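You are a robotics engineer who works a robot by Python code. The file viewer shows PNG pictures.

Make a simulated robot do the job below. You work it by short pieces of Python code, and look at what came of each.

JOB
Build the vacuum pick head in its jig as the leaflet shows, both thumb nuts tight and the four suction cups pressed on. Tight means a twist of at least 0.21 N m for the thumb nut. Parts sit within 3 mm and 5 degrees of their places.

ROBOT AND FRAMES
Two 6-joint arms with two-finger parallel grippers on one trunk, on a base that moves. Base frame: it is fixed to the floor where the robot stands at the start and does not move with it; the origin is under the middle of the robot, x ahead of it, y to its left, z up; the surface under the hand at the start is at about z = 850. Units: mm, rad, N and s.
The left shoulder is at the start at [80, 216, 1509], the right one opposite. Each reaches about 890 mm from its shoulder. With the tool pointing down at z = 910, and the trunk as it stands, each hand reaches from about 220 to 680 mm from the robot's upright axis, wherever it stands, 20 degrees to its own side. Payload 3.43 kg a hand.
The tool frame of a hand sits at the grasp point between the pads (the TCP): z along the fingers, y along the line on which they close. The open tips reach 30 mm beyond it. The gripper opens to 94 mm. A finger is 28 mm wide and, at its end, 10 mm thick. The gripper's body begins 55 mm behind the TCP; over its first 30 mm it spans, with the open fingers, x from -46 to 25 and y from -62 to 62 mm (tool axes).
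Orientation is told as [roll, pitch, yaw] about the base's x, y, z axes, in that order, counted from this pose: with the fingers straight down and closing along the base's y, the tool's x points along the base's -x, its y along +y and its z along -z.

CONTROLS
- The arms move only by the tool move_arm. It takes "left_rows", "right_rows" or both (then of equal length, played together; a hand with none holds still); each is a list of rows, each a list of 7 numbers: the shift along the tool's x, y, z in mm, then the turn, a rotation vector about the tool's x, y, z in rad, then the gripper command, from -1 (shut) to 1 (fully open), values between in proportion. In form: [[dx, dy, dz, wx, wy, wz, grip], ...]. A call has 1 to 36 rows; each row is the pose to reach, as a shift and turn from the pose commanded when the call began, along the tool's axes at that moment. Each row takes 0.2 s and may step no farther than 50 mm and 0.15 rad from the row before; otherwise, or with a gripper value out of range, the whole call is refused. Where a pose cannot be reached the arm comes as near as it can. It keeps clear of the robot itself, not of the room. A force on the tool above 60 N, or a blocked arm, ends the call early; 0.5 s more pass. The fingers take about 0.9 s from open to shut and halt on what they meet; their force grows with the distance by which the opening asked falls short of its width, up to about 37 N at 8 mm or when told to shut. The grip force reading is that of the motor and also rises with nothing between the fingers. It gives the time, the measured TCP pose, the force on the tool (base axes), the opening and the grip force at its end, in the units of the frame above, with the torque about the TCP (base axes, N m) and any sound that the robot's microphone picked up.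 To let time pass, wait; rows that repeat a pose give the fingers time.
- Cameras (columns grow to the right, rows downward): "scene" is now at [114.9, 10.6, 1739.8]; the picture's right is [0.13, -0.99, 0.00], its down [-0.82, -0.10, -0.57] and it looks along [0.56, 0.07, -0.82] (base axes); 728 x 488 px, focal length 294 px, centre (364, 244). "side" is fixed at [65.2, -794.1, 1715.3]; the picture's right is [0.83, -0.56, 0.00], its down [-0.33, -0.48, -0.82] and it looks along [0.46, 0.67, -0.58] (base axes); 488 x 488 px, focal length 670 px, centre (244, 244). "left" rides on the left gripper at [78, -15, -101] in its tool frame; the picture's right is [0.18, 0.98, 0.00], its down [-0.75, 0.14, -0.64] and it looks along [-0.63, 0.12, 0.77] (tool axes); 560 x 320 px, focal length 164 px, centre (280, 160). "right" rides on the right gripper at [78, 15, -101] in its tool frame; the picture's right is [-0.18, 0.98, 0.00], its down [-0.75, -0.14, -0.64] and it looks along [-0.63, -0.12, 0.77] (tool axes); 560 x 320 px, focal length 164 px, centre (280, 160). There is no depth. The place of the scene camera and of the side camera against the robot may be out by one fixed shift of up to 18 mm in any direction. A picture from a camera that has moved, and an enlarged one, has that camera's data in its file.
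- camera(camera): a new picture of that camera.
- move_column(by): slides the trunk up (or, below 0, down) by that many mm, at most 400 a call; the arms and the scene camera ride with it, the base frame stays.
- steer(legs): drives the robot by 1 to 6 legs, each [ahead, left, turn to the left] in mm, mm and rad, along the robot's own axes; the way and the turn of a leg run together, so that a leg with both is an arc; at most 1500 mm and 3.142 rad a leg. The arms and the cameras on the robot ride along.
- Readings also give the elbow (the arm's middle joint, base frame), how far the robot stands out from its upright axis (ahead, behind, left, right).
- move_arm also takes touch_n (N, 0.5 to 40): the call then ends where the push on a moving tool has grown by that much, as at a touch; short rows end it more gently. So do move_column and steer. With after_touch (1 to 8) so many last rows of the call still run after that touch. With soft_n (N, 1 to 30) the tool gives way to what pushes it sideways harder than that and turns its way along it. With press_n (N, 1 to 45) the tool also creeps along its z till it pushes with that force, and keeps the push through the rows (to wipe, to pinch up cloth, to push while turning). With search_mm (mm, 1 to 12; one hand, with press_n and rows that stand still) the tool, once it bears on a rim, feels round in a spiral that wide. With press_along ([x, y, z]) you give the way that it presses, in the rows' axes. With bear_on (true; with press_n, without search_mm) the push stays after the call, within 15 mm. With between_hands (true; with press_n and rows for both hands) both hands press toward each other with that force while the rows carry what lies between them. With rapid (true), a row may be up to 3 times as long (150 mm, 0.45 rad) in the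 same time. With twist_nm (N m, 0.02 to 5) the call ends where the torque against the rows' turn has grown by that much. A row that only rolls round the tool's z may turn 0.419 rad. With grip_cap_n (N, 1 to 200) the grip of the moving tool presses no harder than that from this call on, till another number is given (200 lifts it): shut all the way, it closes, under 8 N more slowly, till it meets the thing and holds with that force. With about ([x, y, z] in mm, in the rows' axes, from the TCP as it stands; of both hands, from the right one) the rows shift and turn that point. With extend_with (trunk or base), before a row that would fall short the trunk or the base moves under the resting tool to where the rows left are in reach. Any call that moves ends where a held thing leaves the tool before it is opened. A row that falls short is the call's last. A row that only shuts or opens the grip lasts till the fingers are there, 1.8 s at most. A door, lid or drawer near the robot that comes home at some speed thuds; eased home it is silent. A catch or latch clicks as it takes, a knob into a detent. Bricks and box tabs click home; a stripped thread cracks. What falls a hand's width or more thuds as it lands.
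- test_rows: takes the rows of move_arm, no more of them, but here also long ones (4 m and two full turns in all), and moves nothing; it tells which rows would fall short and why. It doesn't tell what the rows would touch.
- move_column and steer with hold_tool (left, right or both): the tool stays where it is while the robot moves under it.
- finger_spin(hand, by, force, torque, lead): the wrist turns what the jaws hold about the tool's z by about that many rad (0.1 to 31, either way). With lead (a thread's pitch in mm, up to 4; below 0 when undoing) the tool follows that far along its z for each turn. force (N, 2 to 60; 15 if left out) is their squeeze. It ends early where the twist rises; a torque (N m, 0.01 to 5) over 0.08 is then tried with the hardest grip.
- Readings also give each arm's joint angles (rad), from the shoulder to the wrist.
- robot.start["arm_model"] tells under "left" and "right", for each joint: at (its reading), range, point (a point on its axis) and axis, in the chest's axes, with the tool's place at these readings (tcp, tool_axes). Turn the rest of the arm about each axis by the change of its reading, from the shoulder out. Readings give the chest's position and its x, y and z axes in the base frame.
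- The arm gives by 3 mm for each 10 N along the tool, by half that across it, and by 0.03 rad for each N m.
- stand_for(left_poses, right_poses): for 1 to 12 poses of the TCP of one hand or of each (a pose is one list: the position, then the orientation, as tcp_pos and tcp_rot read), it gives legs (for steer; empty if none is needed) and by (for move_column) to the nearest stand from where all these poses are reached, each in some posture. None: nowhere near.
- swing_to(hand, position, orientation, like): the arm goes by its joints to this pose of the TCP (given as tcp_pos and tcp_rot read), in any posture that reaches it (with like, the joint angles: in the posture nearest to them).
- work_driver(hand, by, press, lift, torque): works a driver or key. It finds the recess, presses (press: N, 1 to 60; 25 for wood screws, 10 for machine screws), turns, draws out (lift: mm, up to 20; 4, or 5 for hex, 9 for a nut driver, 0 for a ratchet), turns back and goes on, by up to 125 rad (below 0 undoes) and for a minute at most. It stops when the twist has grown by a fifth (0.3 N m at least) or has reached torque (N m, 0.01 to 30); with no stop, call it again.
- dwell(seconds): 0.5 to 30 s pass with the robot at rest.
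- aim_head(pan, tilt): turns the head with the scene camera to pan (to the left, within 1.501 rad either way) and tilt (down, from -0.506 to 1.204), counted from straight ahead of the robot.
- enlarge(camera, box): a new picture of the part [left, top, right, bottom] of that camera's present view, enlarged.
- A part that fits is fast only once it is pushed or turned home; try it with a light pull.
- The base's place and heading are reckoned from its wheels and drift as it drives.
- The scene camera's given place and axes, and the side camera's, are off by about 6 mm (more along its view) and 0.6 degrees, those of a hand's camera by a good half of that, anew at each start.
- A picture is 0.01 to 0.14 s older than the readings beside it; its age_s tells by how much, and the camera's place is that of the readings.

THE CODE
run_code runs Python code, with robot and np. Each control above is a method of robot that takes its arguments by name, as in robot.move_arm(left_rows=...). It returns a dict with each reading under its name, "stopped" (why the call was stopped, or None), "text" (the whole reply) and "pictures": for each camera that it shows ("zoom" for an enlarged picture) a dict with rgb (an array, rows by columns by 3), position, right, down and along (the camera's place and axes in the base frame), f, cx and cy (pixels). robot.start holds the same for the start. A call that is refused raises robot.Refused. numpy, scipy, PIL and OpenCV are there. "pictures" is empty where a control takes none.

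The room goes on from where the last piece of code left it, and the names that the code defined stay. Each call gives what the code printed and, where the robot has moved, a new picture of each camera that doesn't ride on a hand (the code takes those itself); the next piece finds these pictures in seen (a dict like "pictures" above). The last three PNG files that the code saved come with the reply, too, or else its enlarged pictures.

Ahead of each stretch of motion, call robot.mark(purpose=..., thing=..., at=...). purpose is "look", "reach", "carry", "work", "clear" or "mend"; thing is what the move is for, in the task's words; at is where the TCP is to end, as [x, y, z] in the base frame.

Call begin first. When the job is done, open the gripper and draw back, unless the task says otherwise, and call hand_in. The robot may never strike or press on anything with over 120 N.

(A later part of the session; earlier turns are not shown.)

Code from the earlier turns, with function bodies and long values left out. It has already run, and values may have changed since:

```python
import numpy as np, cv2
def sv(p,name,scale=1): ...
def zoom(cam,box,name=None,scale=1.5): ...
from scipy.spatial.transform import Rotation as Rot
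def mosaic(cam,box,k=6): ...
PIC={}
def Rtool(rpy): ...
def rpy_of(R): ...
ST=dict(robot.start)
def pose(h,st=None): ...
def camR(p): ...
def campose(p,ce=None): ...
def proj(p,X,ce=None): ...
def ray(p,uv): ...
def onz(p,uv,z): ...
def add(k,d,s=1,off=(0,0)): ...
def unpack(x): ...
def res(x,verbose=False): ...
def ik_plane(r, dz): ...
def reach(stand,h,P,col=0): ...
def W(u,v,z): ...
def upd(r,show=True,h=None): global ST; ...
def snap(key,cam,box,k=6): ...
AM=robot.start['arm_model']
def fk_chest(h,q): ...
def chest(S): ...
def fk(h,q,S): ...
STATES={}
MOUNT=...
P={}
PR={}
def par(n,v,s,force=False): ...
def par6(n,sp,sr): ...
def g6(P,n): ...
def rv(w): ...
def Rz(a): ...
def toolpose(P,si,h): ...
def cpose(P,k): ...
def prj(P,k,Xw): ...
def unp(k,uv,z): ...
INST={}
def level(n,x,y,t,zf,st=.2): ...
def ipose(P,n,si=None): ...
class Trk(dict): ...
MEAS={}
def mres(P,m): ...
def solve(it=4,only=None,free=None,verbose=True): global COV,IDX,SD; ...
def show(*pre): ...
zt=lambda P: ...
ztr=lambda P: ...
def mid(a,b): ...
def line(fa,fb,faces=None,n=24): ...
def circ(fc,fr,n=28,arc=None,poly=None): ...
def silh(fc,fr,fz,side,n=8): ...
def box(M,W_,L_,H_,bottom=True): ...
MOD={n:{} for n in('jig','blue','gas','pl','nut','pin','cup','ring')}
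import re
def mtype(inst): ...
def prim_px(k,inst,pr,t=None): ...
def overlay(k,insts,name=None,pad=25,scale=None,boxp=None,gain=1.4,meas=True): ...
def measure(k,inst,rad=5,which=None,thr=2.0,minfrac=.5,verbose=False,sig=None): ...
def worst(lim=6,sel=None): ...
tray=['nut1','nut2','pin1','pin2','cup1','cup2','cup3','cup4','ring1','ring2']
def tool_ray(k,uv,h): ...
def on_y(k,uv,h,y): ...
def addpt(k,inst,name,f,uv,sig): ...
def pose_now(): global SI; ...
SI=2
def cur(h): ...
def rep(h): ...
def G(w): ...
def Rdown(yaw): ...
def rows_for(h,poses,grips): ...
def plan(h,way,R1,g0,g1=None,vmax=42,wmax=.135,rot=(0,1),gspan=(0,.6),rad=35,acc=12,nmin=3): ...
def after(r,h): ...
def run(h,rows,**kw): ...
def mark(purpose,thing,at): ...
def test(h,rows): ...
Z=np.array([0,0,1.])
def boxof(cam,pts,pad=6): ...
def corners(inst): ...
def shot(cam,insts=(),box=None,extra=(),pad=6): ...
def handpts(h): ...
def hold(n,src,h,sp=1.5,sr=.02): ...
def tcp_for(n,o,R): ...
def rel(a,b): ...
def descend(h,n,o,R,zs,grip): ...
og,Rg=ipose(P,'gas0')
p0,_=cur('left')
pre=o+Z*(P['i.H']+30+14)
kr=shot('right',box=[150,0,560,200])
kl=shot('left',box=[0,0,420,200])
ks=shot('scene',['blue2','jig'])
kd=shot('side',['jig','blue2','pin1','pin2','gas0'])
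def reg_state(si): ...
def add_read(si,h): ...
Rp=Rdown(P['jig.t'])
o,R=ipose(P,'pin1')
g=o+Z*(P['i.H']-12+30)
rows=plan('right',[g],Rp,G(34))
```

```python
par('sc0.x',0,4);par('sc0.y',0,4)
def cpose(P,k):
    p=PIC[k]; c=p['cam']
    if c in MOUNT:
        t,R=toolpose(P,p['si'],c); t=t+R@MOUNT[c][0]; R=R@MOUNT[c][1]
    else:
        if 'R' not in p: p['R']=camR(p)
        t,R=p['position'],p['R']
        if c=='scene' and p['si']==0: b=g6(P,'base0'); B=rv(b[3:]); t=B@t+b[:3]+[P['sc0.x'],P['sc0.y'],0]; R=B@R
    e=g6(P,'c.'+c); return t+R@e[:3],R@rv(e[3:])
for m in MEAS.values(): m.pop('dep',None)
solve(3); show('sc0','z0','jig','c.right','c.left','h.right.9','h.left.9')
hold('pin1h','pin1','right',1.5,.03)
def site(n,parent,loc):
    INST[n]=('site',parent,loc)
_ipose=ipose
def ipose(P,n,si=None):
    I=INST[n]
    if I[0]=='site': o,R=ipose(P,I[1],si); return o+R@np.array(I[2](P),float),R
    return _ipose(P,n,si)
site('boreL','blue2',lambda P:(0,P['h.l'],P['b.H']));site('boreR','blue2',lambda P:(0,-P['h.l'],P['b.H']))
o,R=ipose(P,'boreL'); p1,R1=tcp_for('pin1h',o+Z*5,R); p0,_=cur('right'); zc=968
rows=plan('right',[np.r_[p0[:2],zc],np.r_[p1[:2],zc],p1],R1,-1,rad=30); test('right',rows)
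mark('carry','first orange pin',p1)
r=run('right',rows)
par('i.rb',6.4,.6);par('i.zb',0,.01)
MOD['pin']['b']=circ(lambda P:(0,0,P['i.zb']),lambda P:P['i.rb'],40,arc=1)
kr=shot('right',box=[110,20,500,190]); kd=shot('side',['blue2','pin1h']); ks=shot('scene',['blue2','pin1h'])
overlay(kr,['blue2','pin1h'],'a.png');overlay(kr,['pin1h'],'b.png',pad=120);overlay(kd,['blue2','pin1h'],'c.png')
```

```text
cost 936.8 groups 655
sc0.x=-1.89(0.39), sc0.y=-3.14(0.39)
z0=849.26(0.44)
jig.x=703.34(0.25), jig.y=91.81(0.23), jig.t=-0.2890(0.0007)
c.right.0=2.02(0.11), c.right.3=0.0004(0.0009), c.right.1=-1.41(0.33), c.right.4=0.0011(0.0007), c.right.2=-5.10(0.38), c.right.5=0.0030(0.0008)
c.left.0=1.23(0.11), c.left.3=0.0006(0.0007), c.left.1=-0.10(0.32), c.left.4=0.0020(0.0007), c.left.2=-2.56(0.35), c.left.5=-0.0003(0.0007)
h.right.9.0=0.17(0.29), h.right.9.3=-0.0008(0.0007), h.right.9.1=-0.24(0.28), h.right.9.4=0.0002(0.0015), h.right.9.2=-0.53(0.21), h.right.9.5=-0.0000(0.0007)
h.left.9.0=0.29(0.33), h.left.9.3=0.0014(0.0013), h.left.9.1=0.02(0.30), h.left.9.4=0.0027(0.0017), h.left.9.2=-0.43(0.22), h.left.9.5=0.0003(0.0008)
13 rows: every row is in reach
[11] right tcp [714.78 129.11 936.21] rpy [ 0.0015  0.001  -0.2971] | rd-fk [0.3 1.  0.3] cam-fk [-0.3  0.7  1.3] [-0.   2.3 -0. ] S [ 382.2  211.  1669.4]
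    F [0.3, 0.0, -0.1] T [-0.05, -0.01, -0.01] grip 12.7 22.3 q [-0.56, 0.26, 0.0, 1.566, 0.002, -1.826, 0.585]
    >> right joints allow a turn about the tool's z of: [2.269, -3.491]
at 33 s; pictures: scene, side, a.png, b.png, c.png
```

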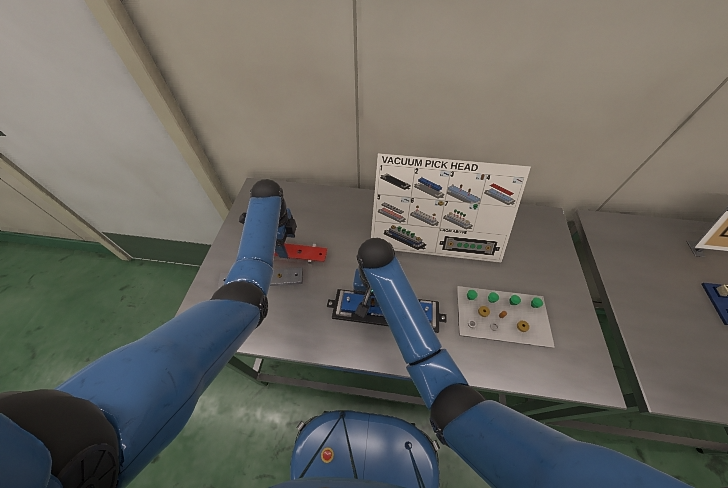

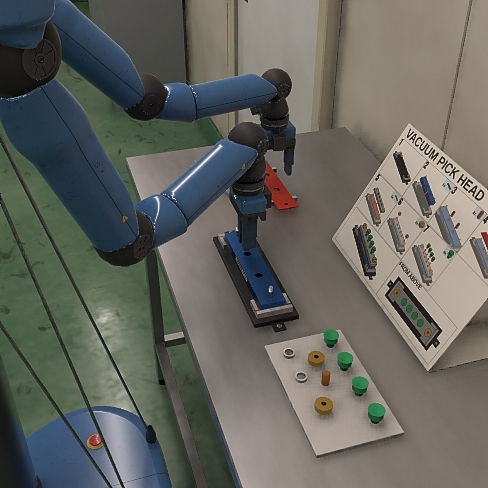

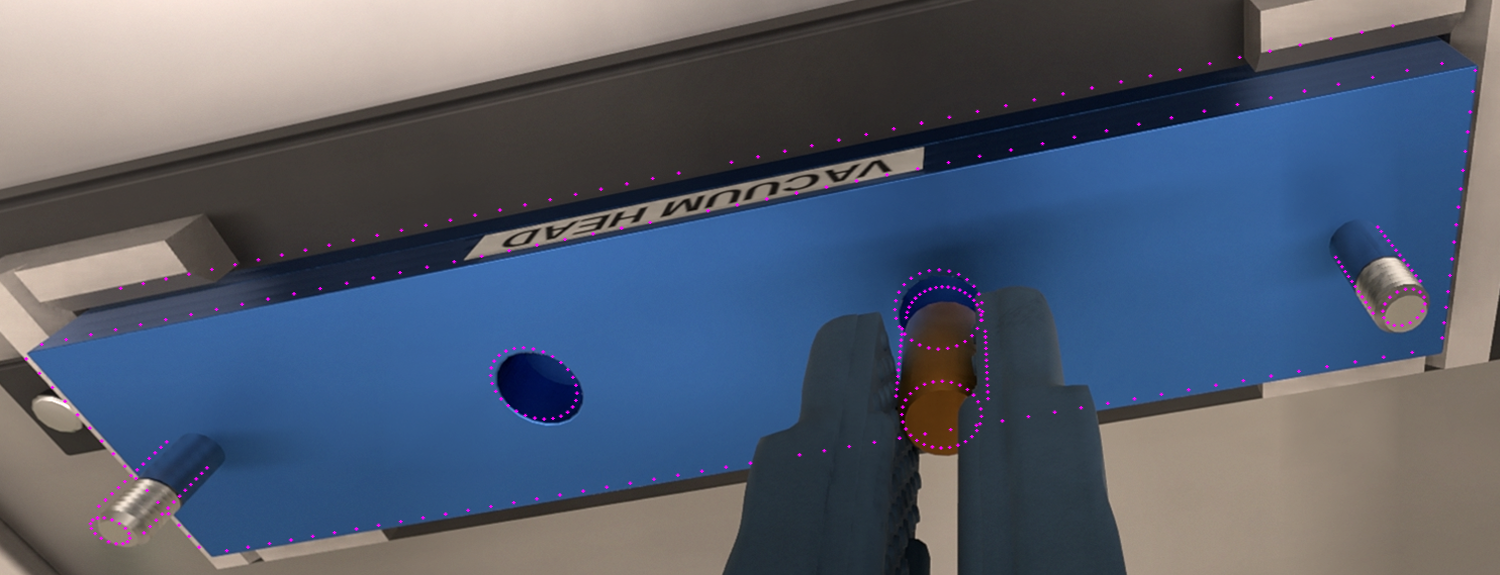

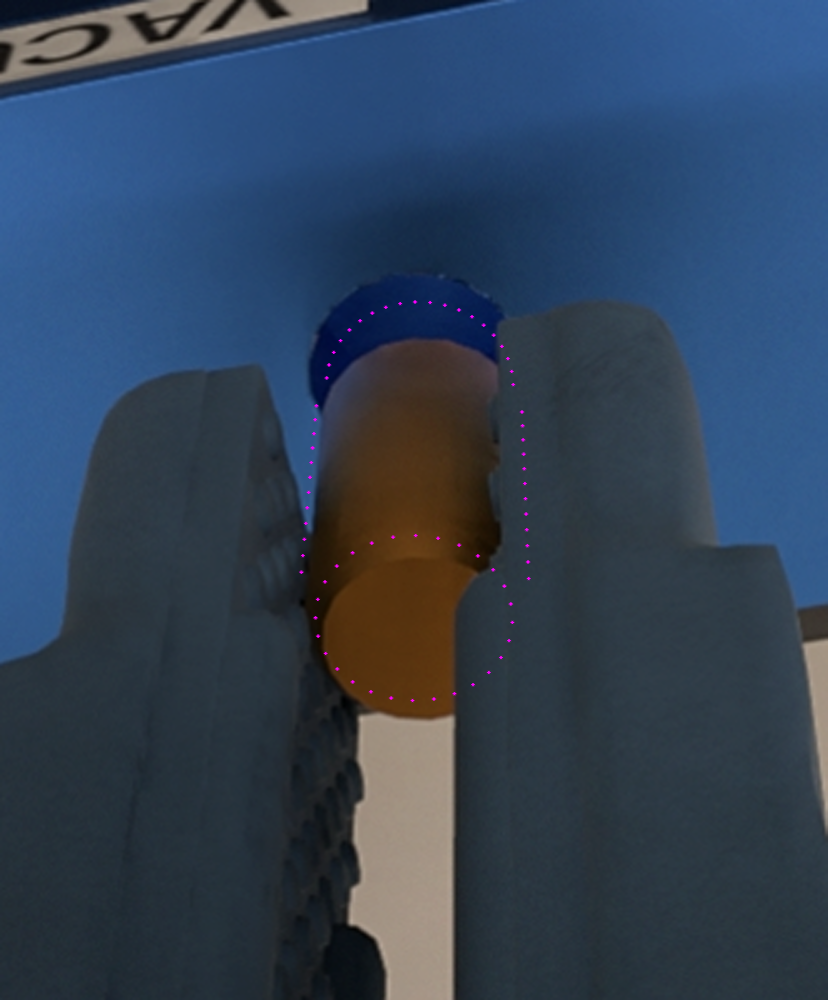

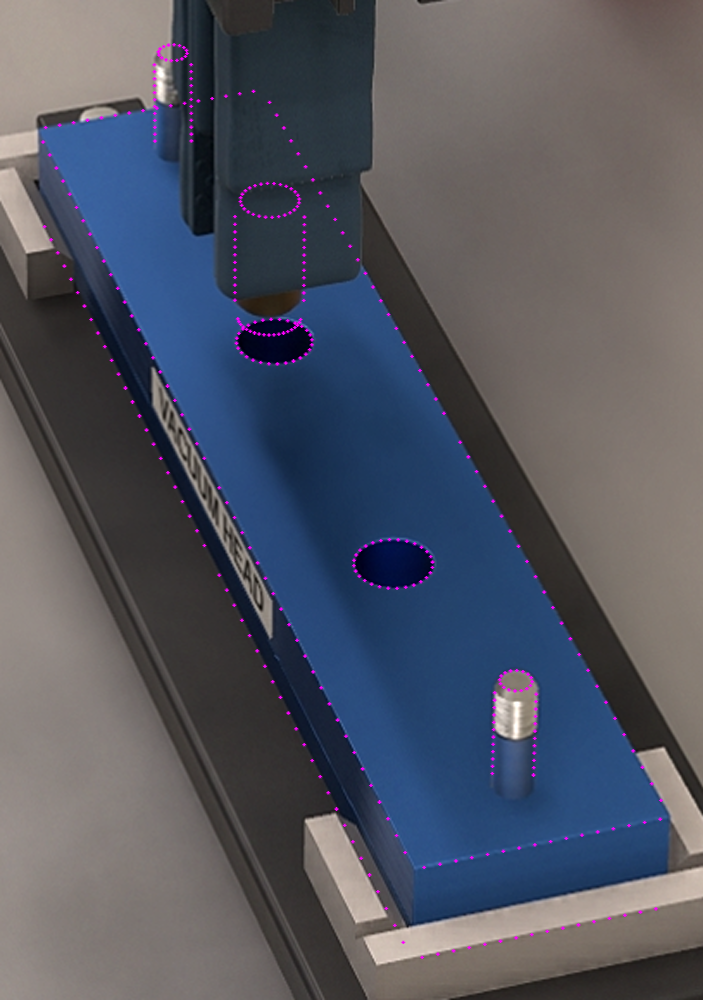

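```python
d=3.0
for n,s in(('tr.h',1),('i.H',-1),('n.z',-1),('u.H',-1),('r.H',-1)): P[n]+=s*(6-5.4 if False else 0)
show('tr.h','i.','n.','u.','r.')
MOD['ring']['b']=circ(lambda P:(0,0,0),lambda P:P['r.R'],40,arc=1)
MOD['cup']['b']=circ(lambda P:(0,0,0),lambda P:P['u.rs'],40,arc=1)
kd2=shot('side',tray)
a=overlay(kd2,['pin2','ring2','cup2'],'a.png',pad=40,meas=False); b=overlay('l0',['pin1','ring1','cup1'],'b.png',pad=30,meas=False); overlay(kd,['pin1h'],'c.png',pad=50)
```

```text
tr.h=5.43(1.20)
i.H=28.58(1.20), i.rt=5.87(0.03), i.R=6.92(0.02), i.rb=6.40(0.00), i.zb=0.0000(0.0000)
n.z=17.57(1.20), n.r=4.26(0.03), n.R=15.00(1.00)
u.H=28.49(1.20), u.R=13.97(0.02), u.rs=7.00(1.00)
r.H=8.58(1.20), r.R=10.99(0.02), r.r=7.86(0.02)
at 33 s; pictures: a.png, b.png, c.png
```

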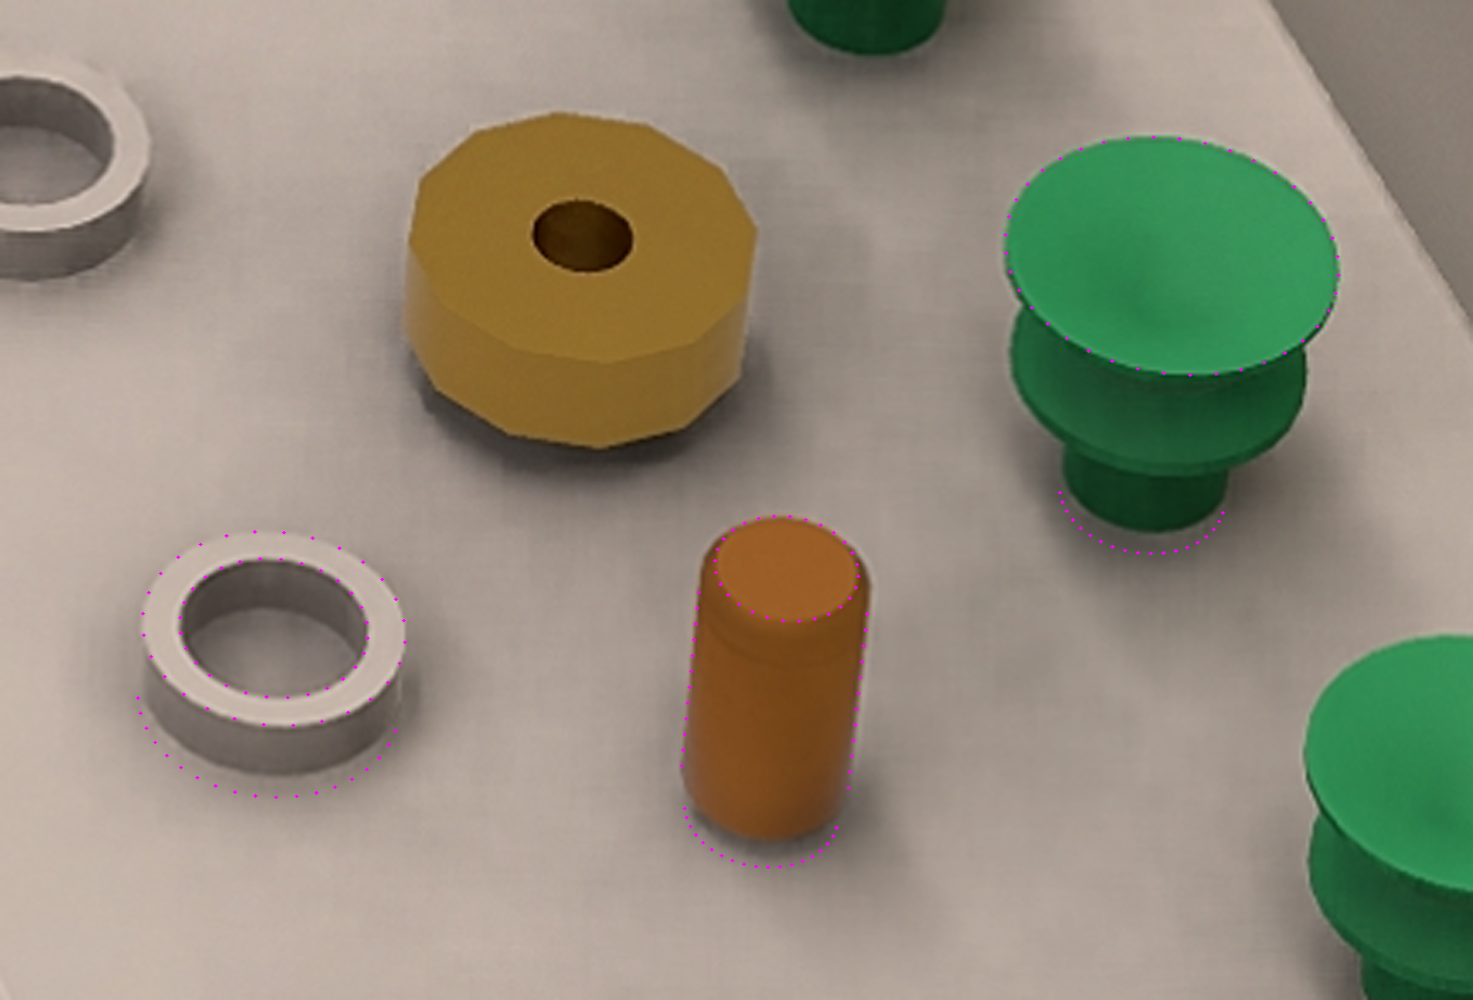

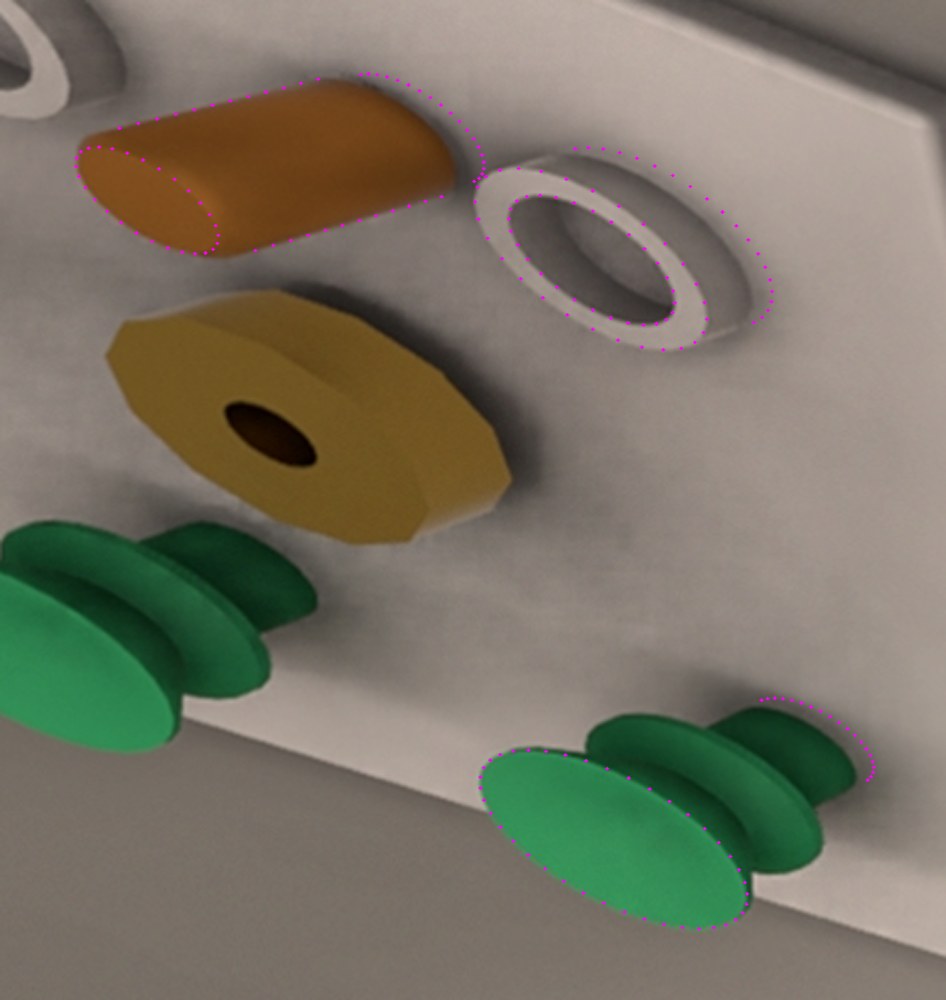

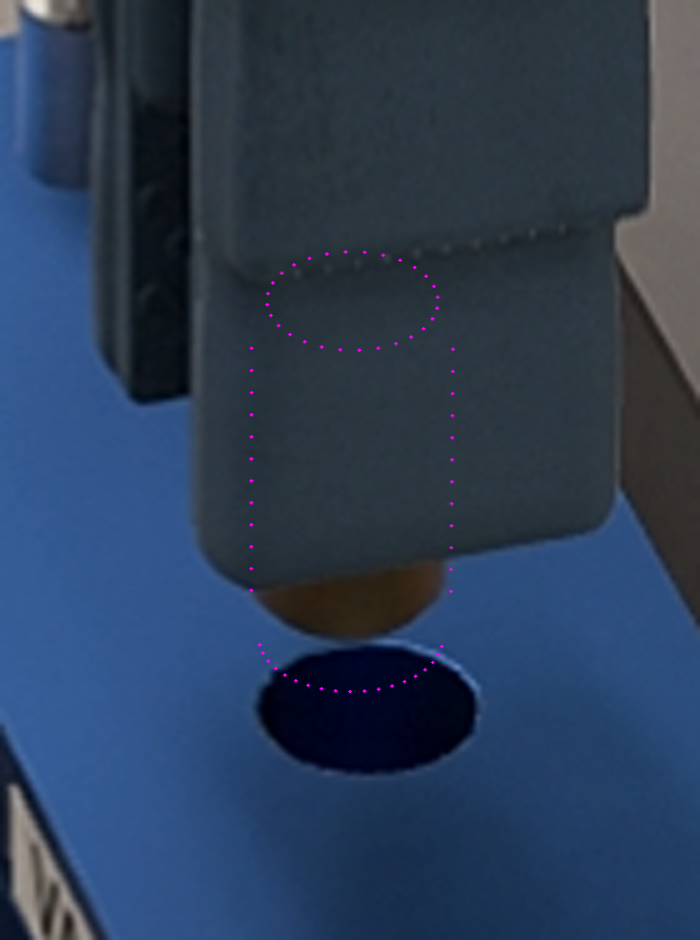

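```python
for n,v in(('tr.h',8),('i.H',26),('n.z',15),('u.H',26),('r.H',6)): par(n,v,.5,True)
par('i.rb',5.9,.3,True)
I=INST['pin1h']; INST['pin1h']=(I[0],I[1],I[2]+I[3]@np.array([0,0,2.57]),I[3])
for i in tray:
    if i!='pin1': measure(kd2,i,3)
for i in('pin1','ring1','cup1'): measure('l0',i,3,'b')
measure(kd,'blue2',3,'t.*|h.*|st.*'); measure(ks,'blue2',3,'te.*|st.*')
for rad in (12,6,3):
    measure(kr,'blue2',rad,'t.*|h.*'+('|st.*' if rad<7 else ''),minfrac=.35)
    measure(kr,'pin1h',rad,'t|b|s1|s-1' if rad<7 else 't|b',minfrac=.35,verbose=rad==3,thr=1.2); measure(kd,'pin1h',min(rad,5),'b',verbose=rad==3)
    solve(2)
worst(5,sel=lambda k:k[0] in(ks,kd,kd2,kr)); show(f'h.right.{SI}','pin1h','tr.h','i.','u.','n.'); rel('pin1h','boreL'); rel('pin1h','Tr')
overlay(kr,['pin1h','blue2'],'a.png',boxp=[1150,400,1600,850]); overlay(kd,['pin1h'],'c.png',pad=50)
```

```text
cost 1115.0 groups 701
cost 1110.9 groups 704
r11 pin1h t 17 / 28 off 0.2
r11 pin1h s1 10 / 12 off 0.2
r11 pin1h b 14 / 20 off -0.8
d11 pin1h b 14 / 19 off 0.4
cost 1107.5 groups 704
('d11b', 'pin2', 'b') chi2 40.7 mean -0.0; ('d11b', 'ring1', 'b') chi2 14.9 mean -0.2; ('d11b', 'ring2', 'b') chi2 6.9 mean 0.1; ('d11', 'blue2', 'st1') chi2 193.0 mean -1.3; ('d11', 'blue2', 'h-1') chi2 7.1 mean -0.3; ('s11', 'blue2', 'te-1') chi2 6.2 mean -0.7; ('s11', 'blue2', 'st1') chi2 5.1 mean 0.0; ('s11', 'blue2', 'st-1') chi2 5.1 mean 0.1; ('r11', 'blue2', 'te1') chi2 28.4 mean -2.6; ('r11', 'blue2', 'st1') chi2 10.0 mean 0.1; ('r11', 'pin1h', 'b') chi2 16.9 mean 0.7; ('d11', 'pin1h', 'b') chi2 27.4 mean -0.4; 
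h.right.11.0=-0.78(0.25), h.right.11.3=-0.0019(0.0012), h.right.11.1=0.00(0.21), h.right.11.4=0.0030(0.0018), h.right.11.2=-0.16(0.22), h.right.11.5=-0.0006(0.0009)
pin1h.0=-0.08(0.29), pin1h.3=0.0087(0.0056), pin1h.1=0.22(0.12), pin1h.4=0.0056(0.0061), pin1h.2=-1.89(0.44), pin1h.5=-0.0000(0.0300)
tr.h=8.04(0.13)
i.H=25.93(0.07), i.rt=5.84(0.02), i.R=6.92(0.02), i.rb=6.21(0.08), i.zb=0.0020(0.0100)
u.H=25.88(0.06), u.R=13.97(0.02), u.rs=7.00(0.04)
n.z=14.95(0.06), n.r=4.27(0.02), n.R=15.00(1.00)
pin1h in boreL: [-1.66  0.92 10.14] mrad [-10.1   7.   -1.9]
pin1h in Tr: [ 0.7  -0.03 43.02] mrad [  -12.2 -3137.9   -14.1]
at 33 s; pictures: a.png, c.png
```

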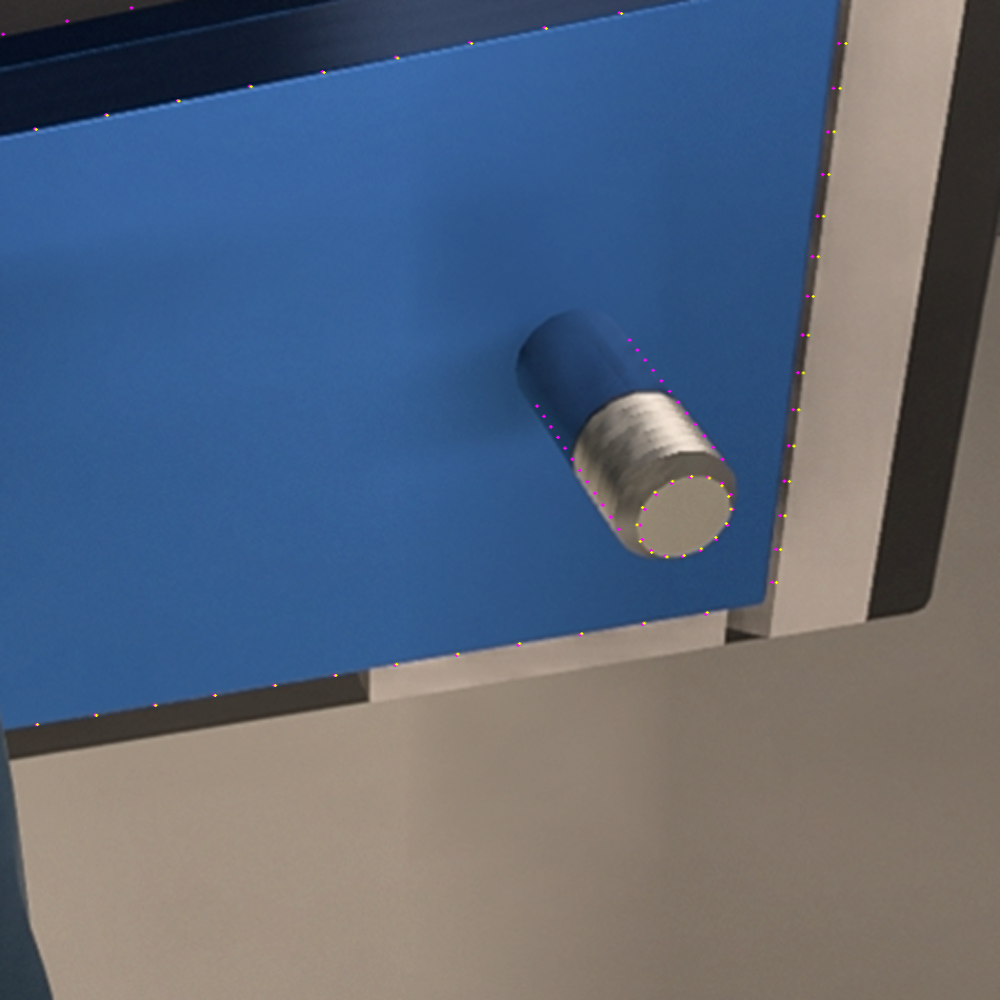

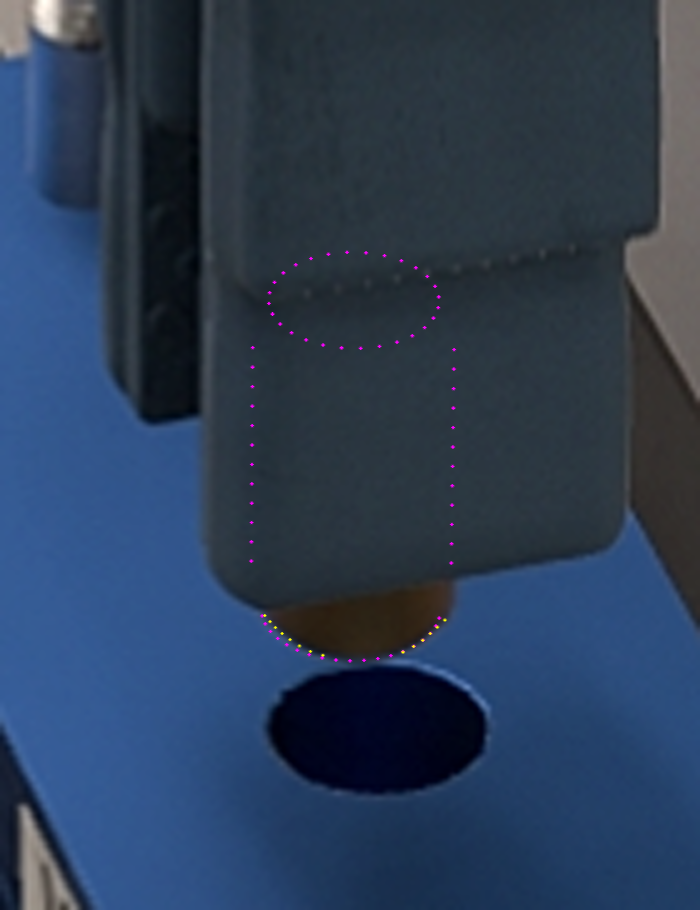

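```python
for key in [('d11','blue2','st1'),('r11','blue2','te1'),('d11b','pin2','b')]: MEAS.pop(key,None)
def descend_pos(h,n,o,zs,grip,R1=None):
    I=INST[n]; p=I[2]+g6(P,n)[:3]; R1=cur(h)[1] if R1 is None else R1
    poses=[(o+Z*z-R1@p,R1) for z in zs]; return rows_for(h,poses,[grip]*len(zs)),poses[-1][0]
o,R=ipose(P,'boreL')
rows,end=descend_pos('right','pin1h',o,[7,4,1.5,-1,-4,-7.5,-10.5,-12],-1)
mark('carry','first orange pin',end)
r=run('right',rows,touch_n=7); rel('pin1h','boreL')
```

```text
[12] right tcp [715.45 126.98 913.53] rpy [ 0.0005  0.0024 -0.2963] | rd-fk [-0.4  0.6  0.4] cam-fk [ 0.8 -0.8  0.3] [0.9 0.1 0.1] S [ 381.8  211.  1669.5]
    F [-1.4, -0.1, 1.4] T [0.01, 0.01, -0.02] grip 12.7 21.4 q [-0.555, 0.255, 0.0, 1.501, 0.002, -1.758, 0.579]
    >> right joints allow a turn about the tool's z of: [2.443, -3.491]
pin1h in boreL: [  0.37  -0.64 -12.38] mrad [-8.4  6.  -0.5]
at 35 s; pictures: scene, side
```

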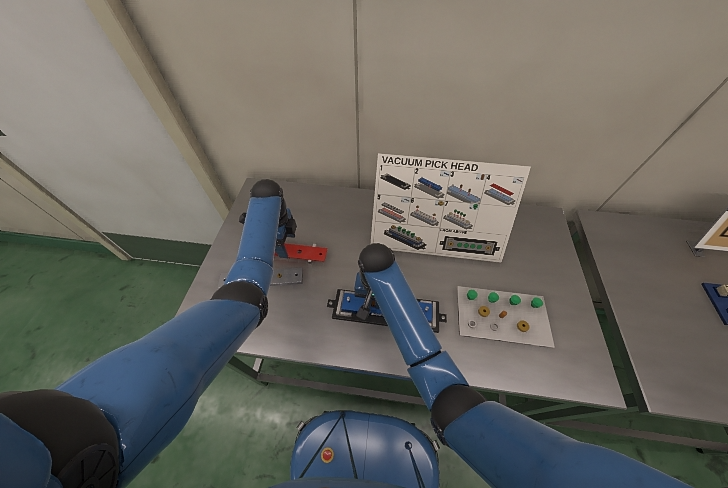

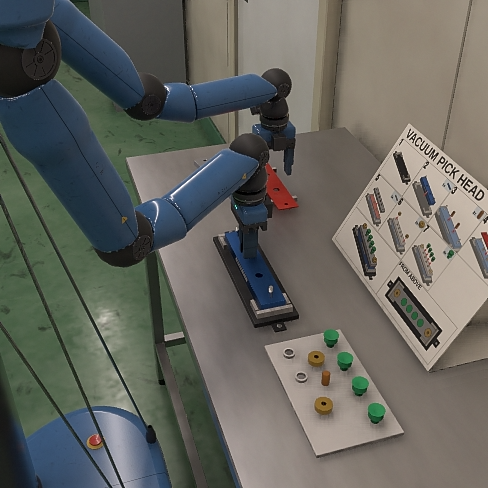

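```python
p0,_=cur('right'); mark('clear','first orange pin',p0)
r=run('right',[[0,0,0,0,0,0,G(32)]])
def free(n,o,R,sp=1.5,sr=.03): INST[n]=('free',None,np.array(o,float),R); par6(n,sp,sr)
o,R=ipose(P,'boreL'); free('pinL',o-Z*14,R,[.4,.4,2],.02)
kr=shot('right',box=[110,20,500,190])
for rad in (10,5,3):
    measure(kr,'blue2',rad,'tl.*|te-1|h.*'+('|st.*' if rad<7 else ''),minfrac=.35)
    measure(kr,'pinL',rad,'t',minfrac=.35,verbose=rad==3,thr=1.2)
    solve(2)
rel('pinL','boreL'); rel('blue2','jig'); worst(5,sel=lambda k:k[0]==kr); show(f'h.right.{SI}')
overlay(kr,['pinL'],'a.png',pad=120)
```

```text
[13] right tcp [716.03 126.74 914.08] rpy [-0.0001 -0.0002 -0.2886] | rd-fk [-0.7  1.1 -0.2] cam-fk [-0.2 -0.9  0.7] [-0.3 -0.6  1.8] S [ 382.1  211.  1669.5]
    F [0.8, 0.1, 3.4] T [-0.09, -0.12, 0.0] grip 31.6 0.1 q [-0.555, 0.255, 0.0, 1.503, 0.0, -1.758, 0.571]
    >> left_mean force: [0.06, 0.07, 0.19]
    >> right_mean force: [-0.09, 0.23, 0.9]
    >> right joints allow a turn about the tool's z of: [2.443, -3.491]
cost 1081.7 groups 708
cost 1054.2 groups 711
r13 pinL t 21 / 28 off 0.1
cost 1052.3 groups 711
pinL in boreL: [  0.12  -0.17 -13.61] mrad [10.  13.3  0.3]
blue2 in jig: [ 0.43 -0.24 11.96] mrad [0.  0.  0.9]
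('r13', 'blue2', 'h1') chi2 8.9 mean 0.7; 
h.right.13.0=-0.39(0.22), h.right.13.3=0.0003(0.0010), h.right.13.1=0.49(0.19), h.right.13.4=0.0025(0.0017), h.right.13.2=-0.45(0.20), h.right.13.5=0.0009(0.0009)
at 37 s; pictures: scene, side, a.png
```

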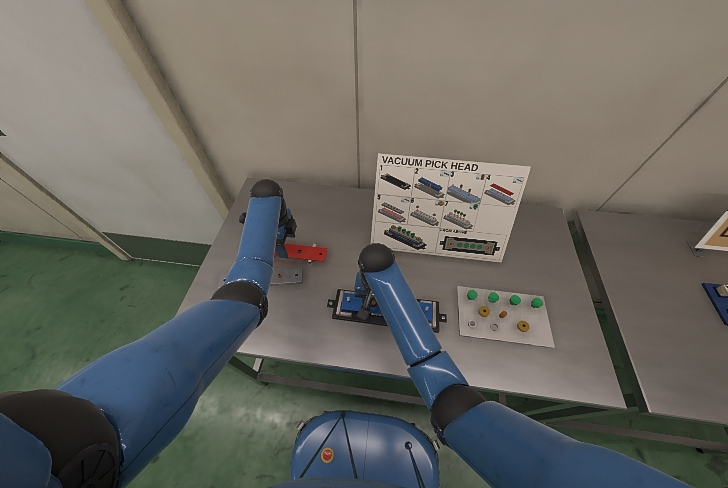

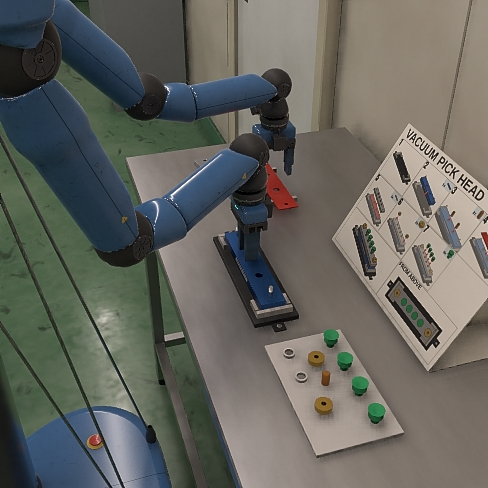

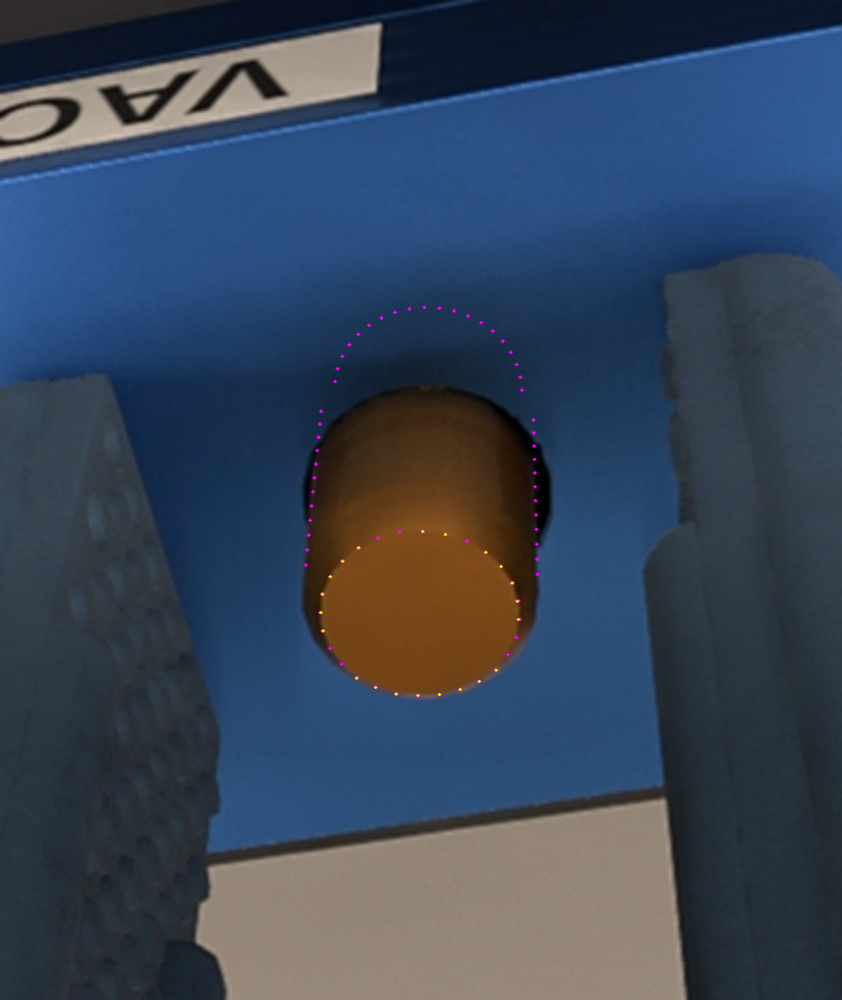

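```python
o,R=ipose(P,'pin2'); g=o+Z*(P['i.H']-10.5+30); p0,_=cur('right'); zc=956
rows=plan('right',[np.r_[p0[:2],zc],np.r_[g[:2],zc],g],Rp,G(32),rad=28,acc=10); rows.append(rows[-1][:6]+[-1])
mark('reach','second orange pin',g)
r=run('right',rows); print(g)
if 11<ST['right_grip_width']<15 and not r['stopped']:
    hold('pin2h','pin2','right',1.5,.03)
    I=INST['pin2h']; print(I[2]); INST['pin2h']=(I[0],I[1],I[2]*[1,0,1],I[3])
    o,R=ipose(P,'boreR'); p1,R1=tcp_for('pin2h',o+Z*6,R); p0,_=cur('right'); zc=968
    rows=plan('right',[np.r_[p0[:2],zc],np.r_[p1[:2],zc],p1],R1,-1,rad=30)
    mark('carry','second orange pin',p1)
    r=run('right',rows)
    kr=shot('right',box=[170,10,560,190]); kd=shot('side',['blue2','pin2h'])
    overlay(kr,['blue2','pin2h'],'a.png');overlay(kr,['pin2h'],'b.png',pad=120);overlay(kd,['blue2','pin2h'],'c.png')
```

```text
[14] right tcp [ 632.3  -224.69  901.89] rpy [-0.0027 -0.0025 -0.2919] | rd-fk [ 1.1 -0.9  1.1] cam-fk [-0.6 -0.1  1.1] [ 0.4 -1.9 -0.6] S [ 382.1  210.9 1669.4]
    F [-0.8, -0.1, -0.2] T [-0.01, 0.01, 0.0] grip 0.0 0.2 q [0.309, 0.157, 0.0, 1.597, -0.002, -1.751, -0.29]
    >> right joints allow a turn about the tool's z of: [3.142, -2.618]
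[ 634.813 -225.395  902.698]
at 42 s; pictures: scene, side
```

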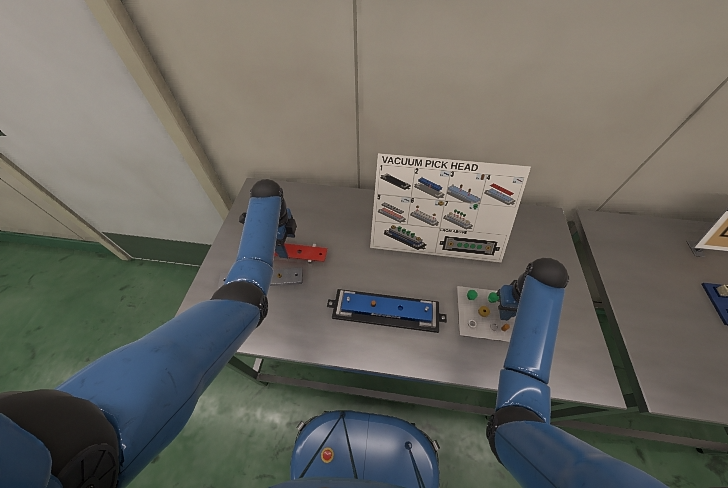

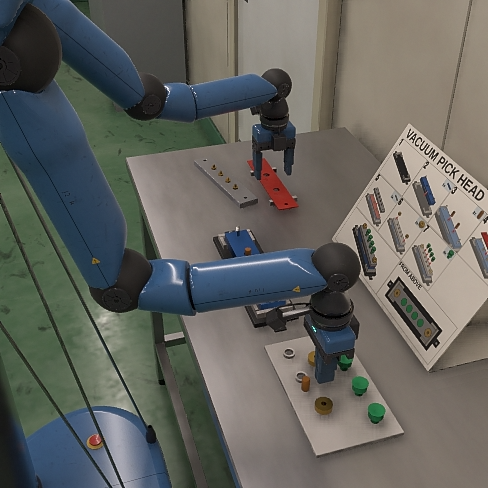

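```python
print(r['text'])
kr=shot('right',box=[150,0,430,190]); kd=shot('side',tray,pad=15); ks=shot('scene',tray,pad=10)
overlay(kr,[t for t in tray if t!='pin1'],'a.png',pad=400);overlay(kd,[t for t in tray if t!='pin1'],'b.png',pad=120);overlay(ks,[t for t in tray if t!='pin1'],'c.png',pad=60)
```

```text
time: 41.5
left_tcp_pos: [949.1, 364.9, 914.2]
left_tcp_rot: [-0.002, 0.001, -1.862]
left_wrist_force: [0.0, 0.5, 0.1]
left_torque: [0.0, 0.01, 0.01]
left_grip_width: 67.9
left_gripper_force: 0.0
left_joint angles: [0.175, 0.585, 0.0, 0.99, 0.0, -1.573, -1.765]
left_elbow: [634.3, 396.8, 1157.0]
right_tcp_pos: [633.4, -225.6, 903.0]
right_tcp_rot: [0.0, -0.004, -0.295]
right_wrist_force: [-0.8, -0.1, -0.2]
right_torque: [-0.01, 0.01, 0.0]
right_grip_width: 0.0
right_gripper_force: 0.2
right_joint angles: [0.309, 0.157, 0.0, 1.597, -0.002, -1.751, -0.29]
right_elbow: [367.3, -49.6, 1084.5]
right joints allow a turn about the tool's z of: [3.142, -2.618]
trunk travel left (down, up): [-770.0, 70.0]
robot x, y, heading: [269.6, 232.3, -0.277]
stands out: [670.0, 397.0, 416.0, 390.0]
chest position: [269.4, 230.4, 1439.2]
chest axes: [[0.9631, -0.2691, -0.0002], [0.2691, 0.9631, 0.0], [0.0002, 0.0, 1.0]]
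head pan, tilt: [0.126, 0.969]
stops so far: 1
at 42 s; pictures: a.png, b.png, c.png
```

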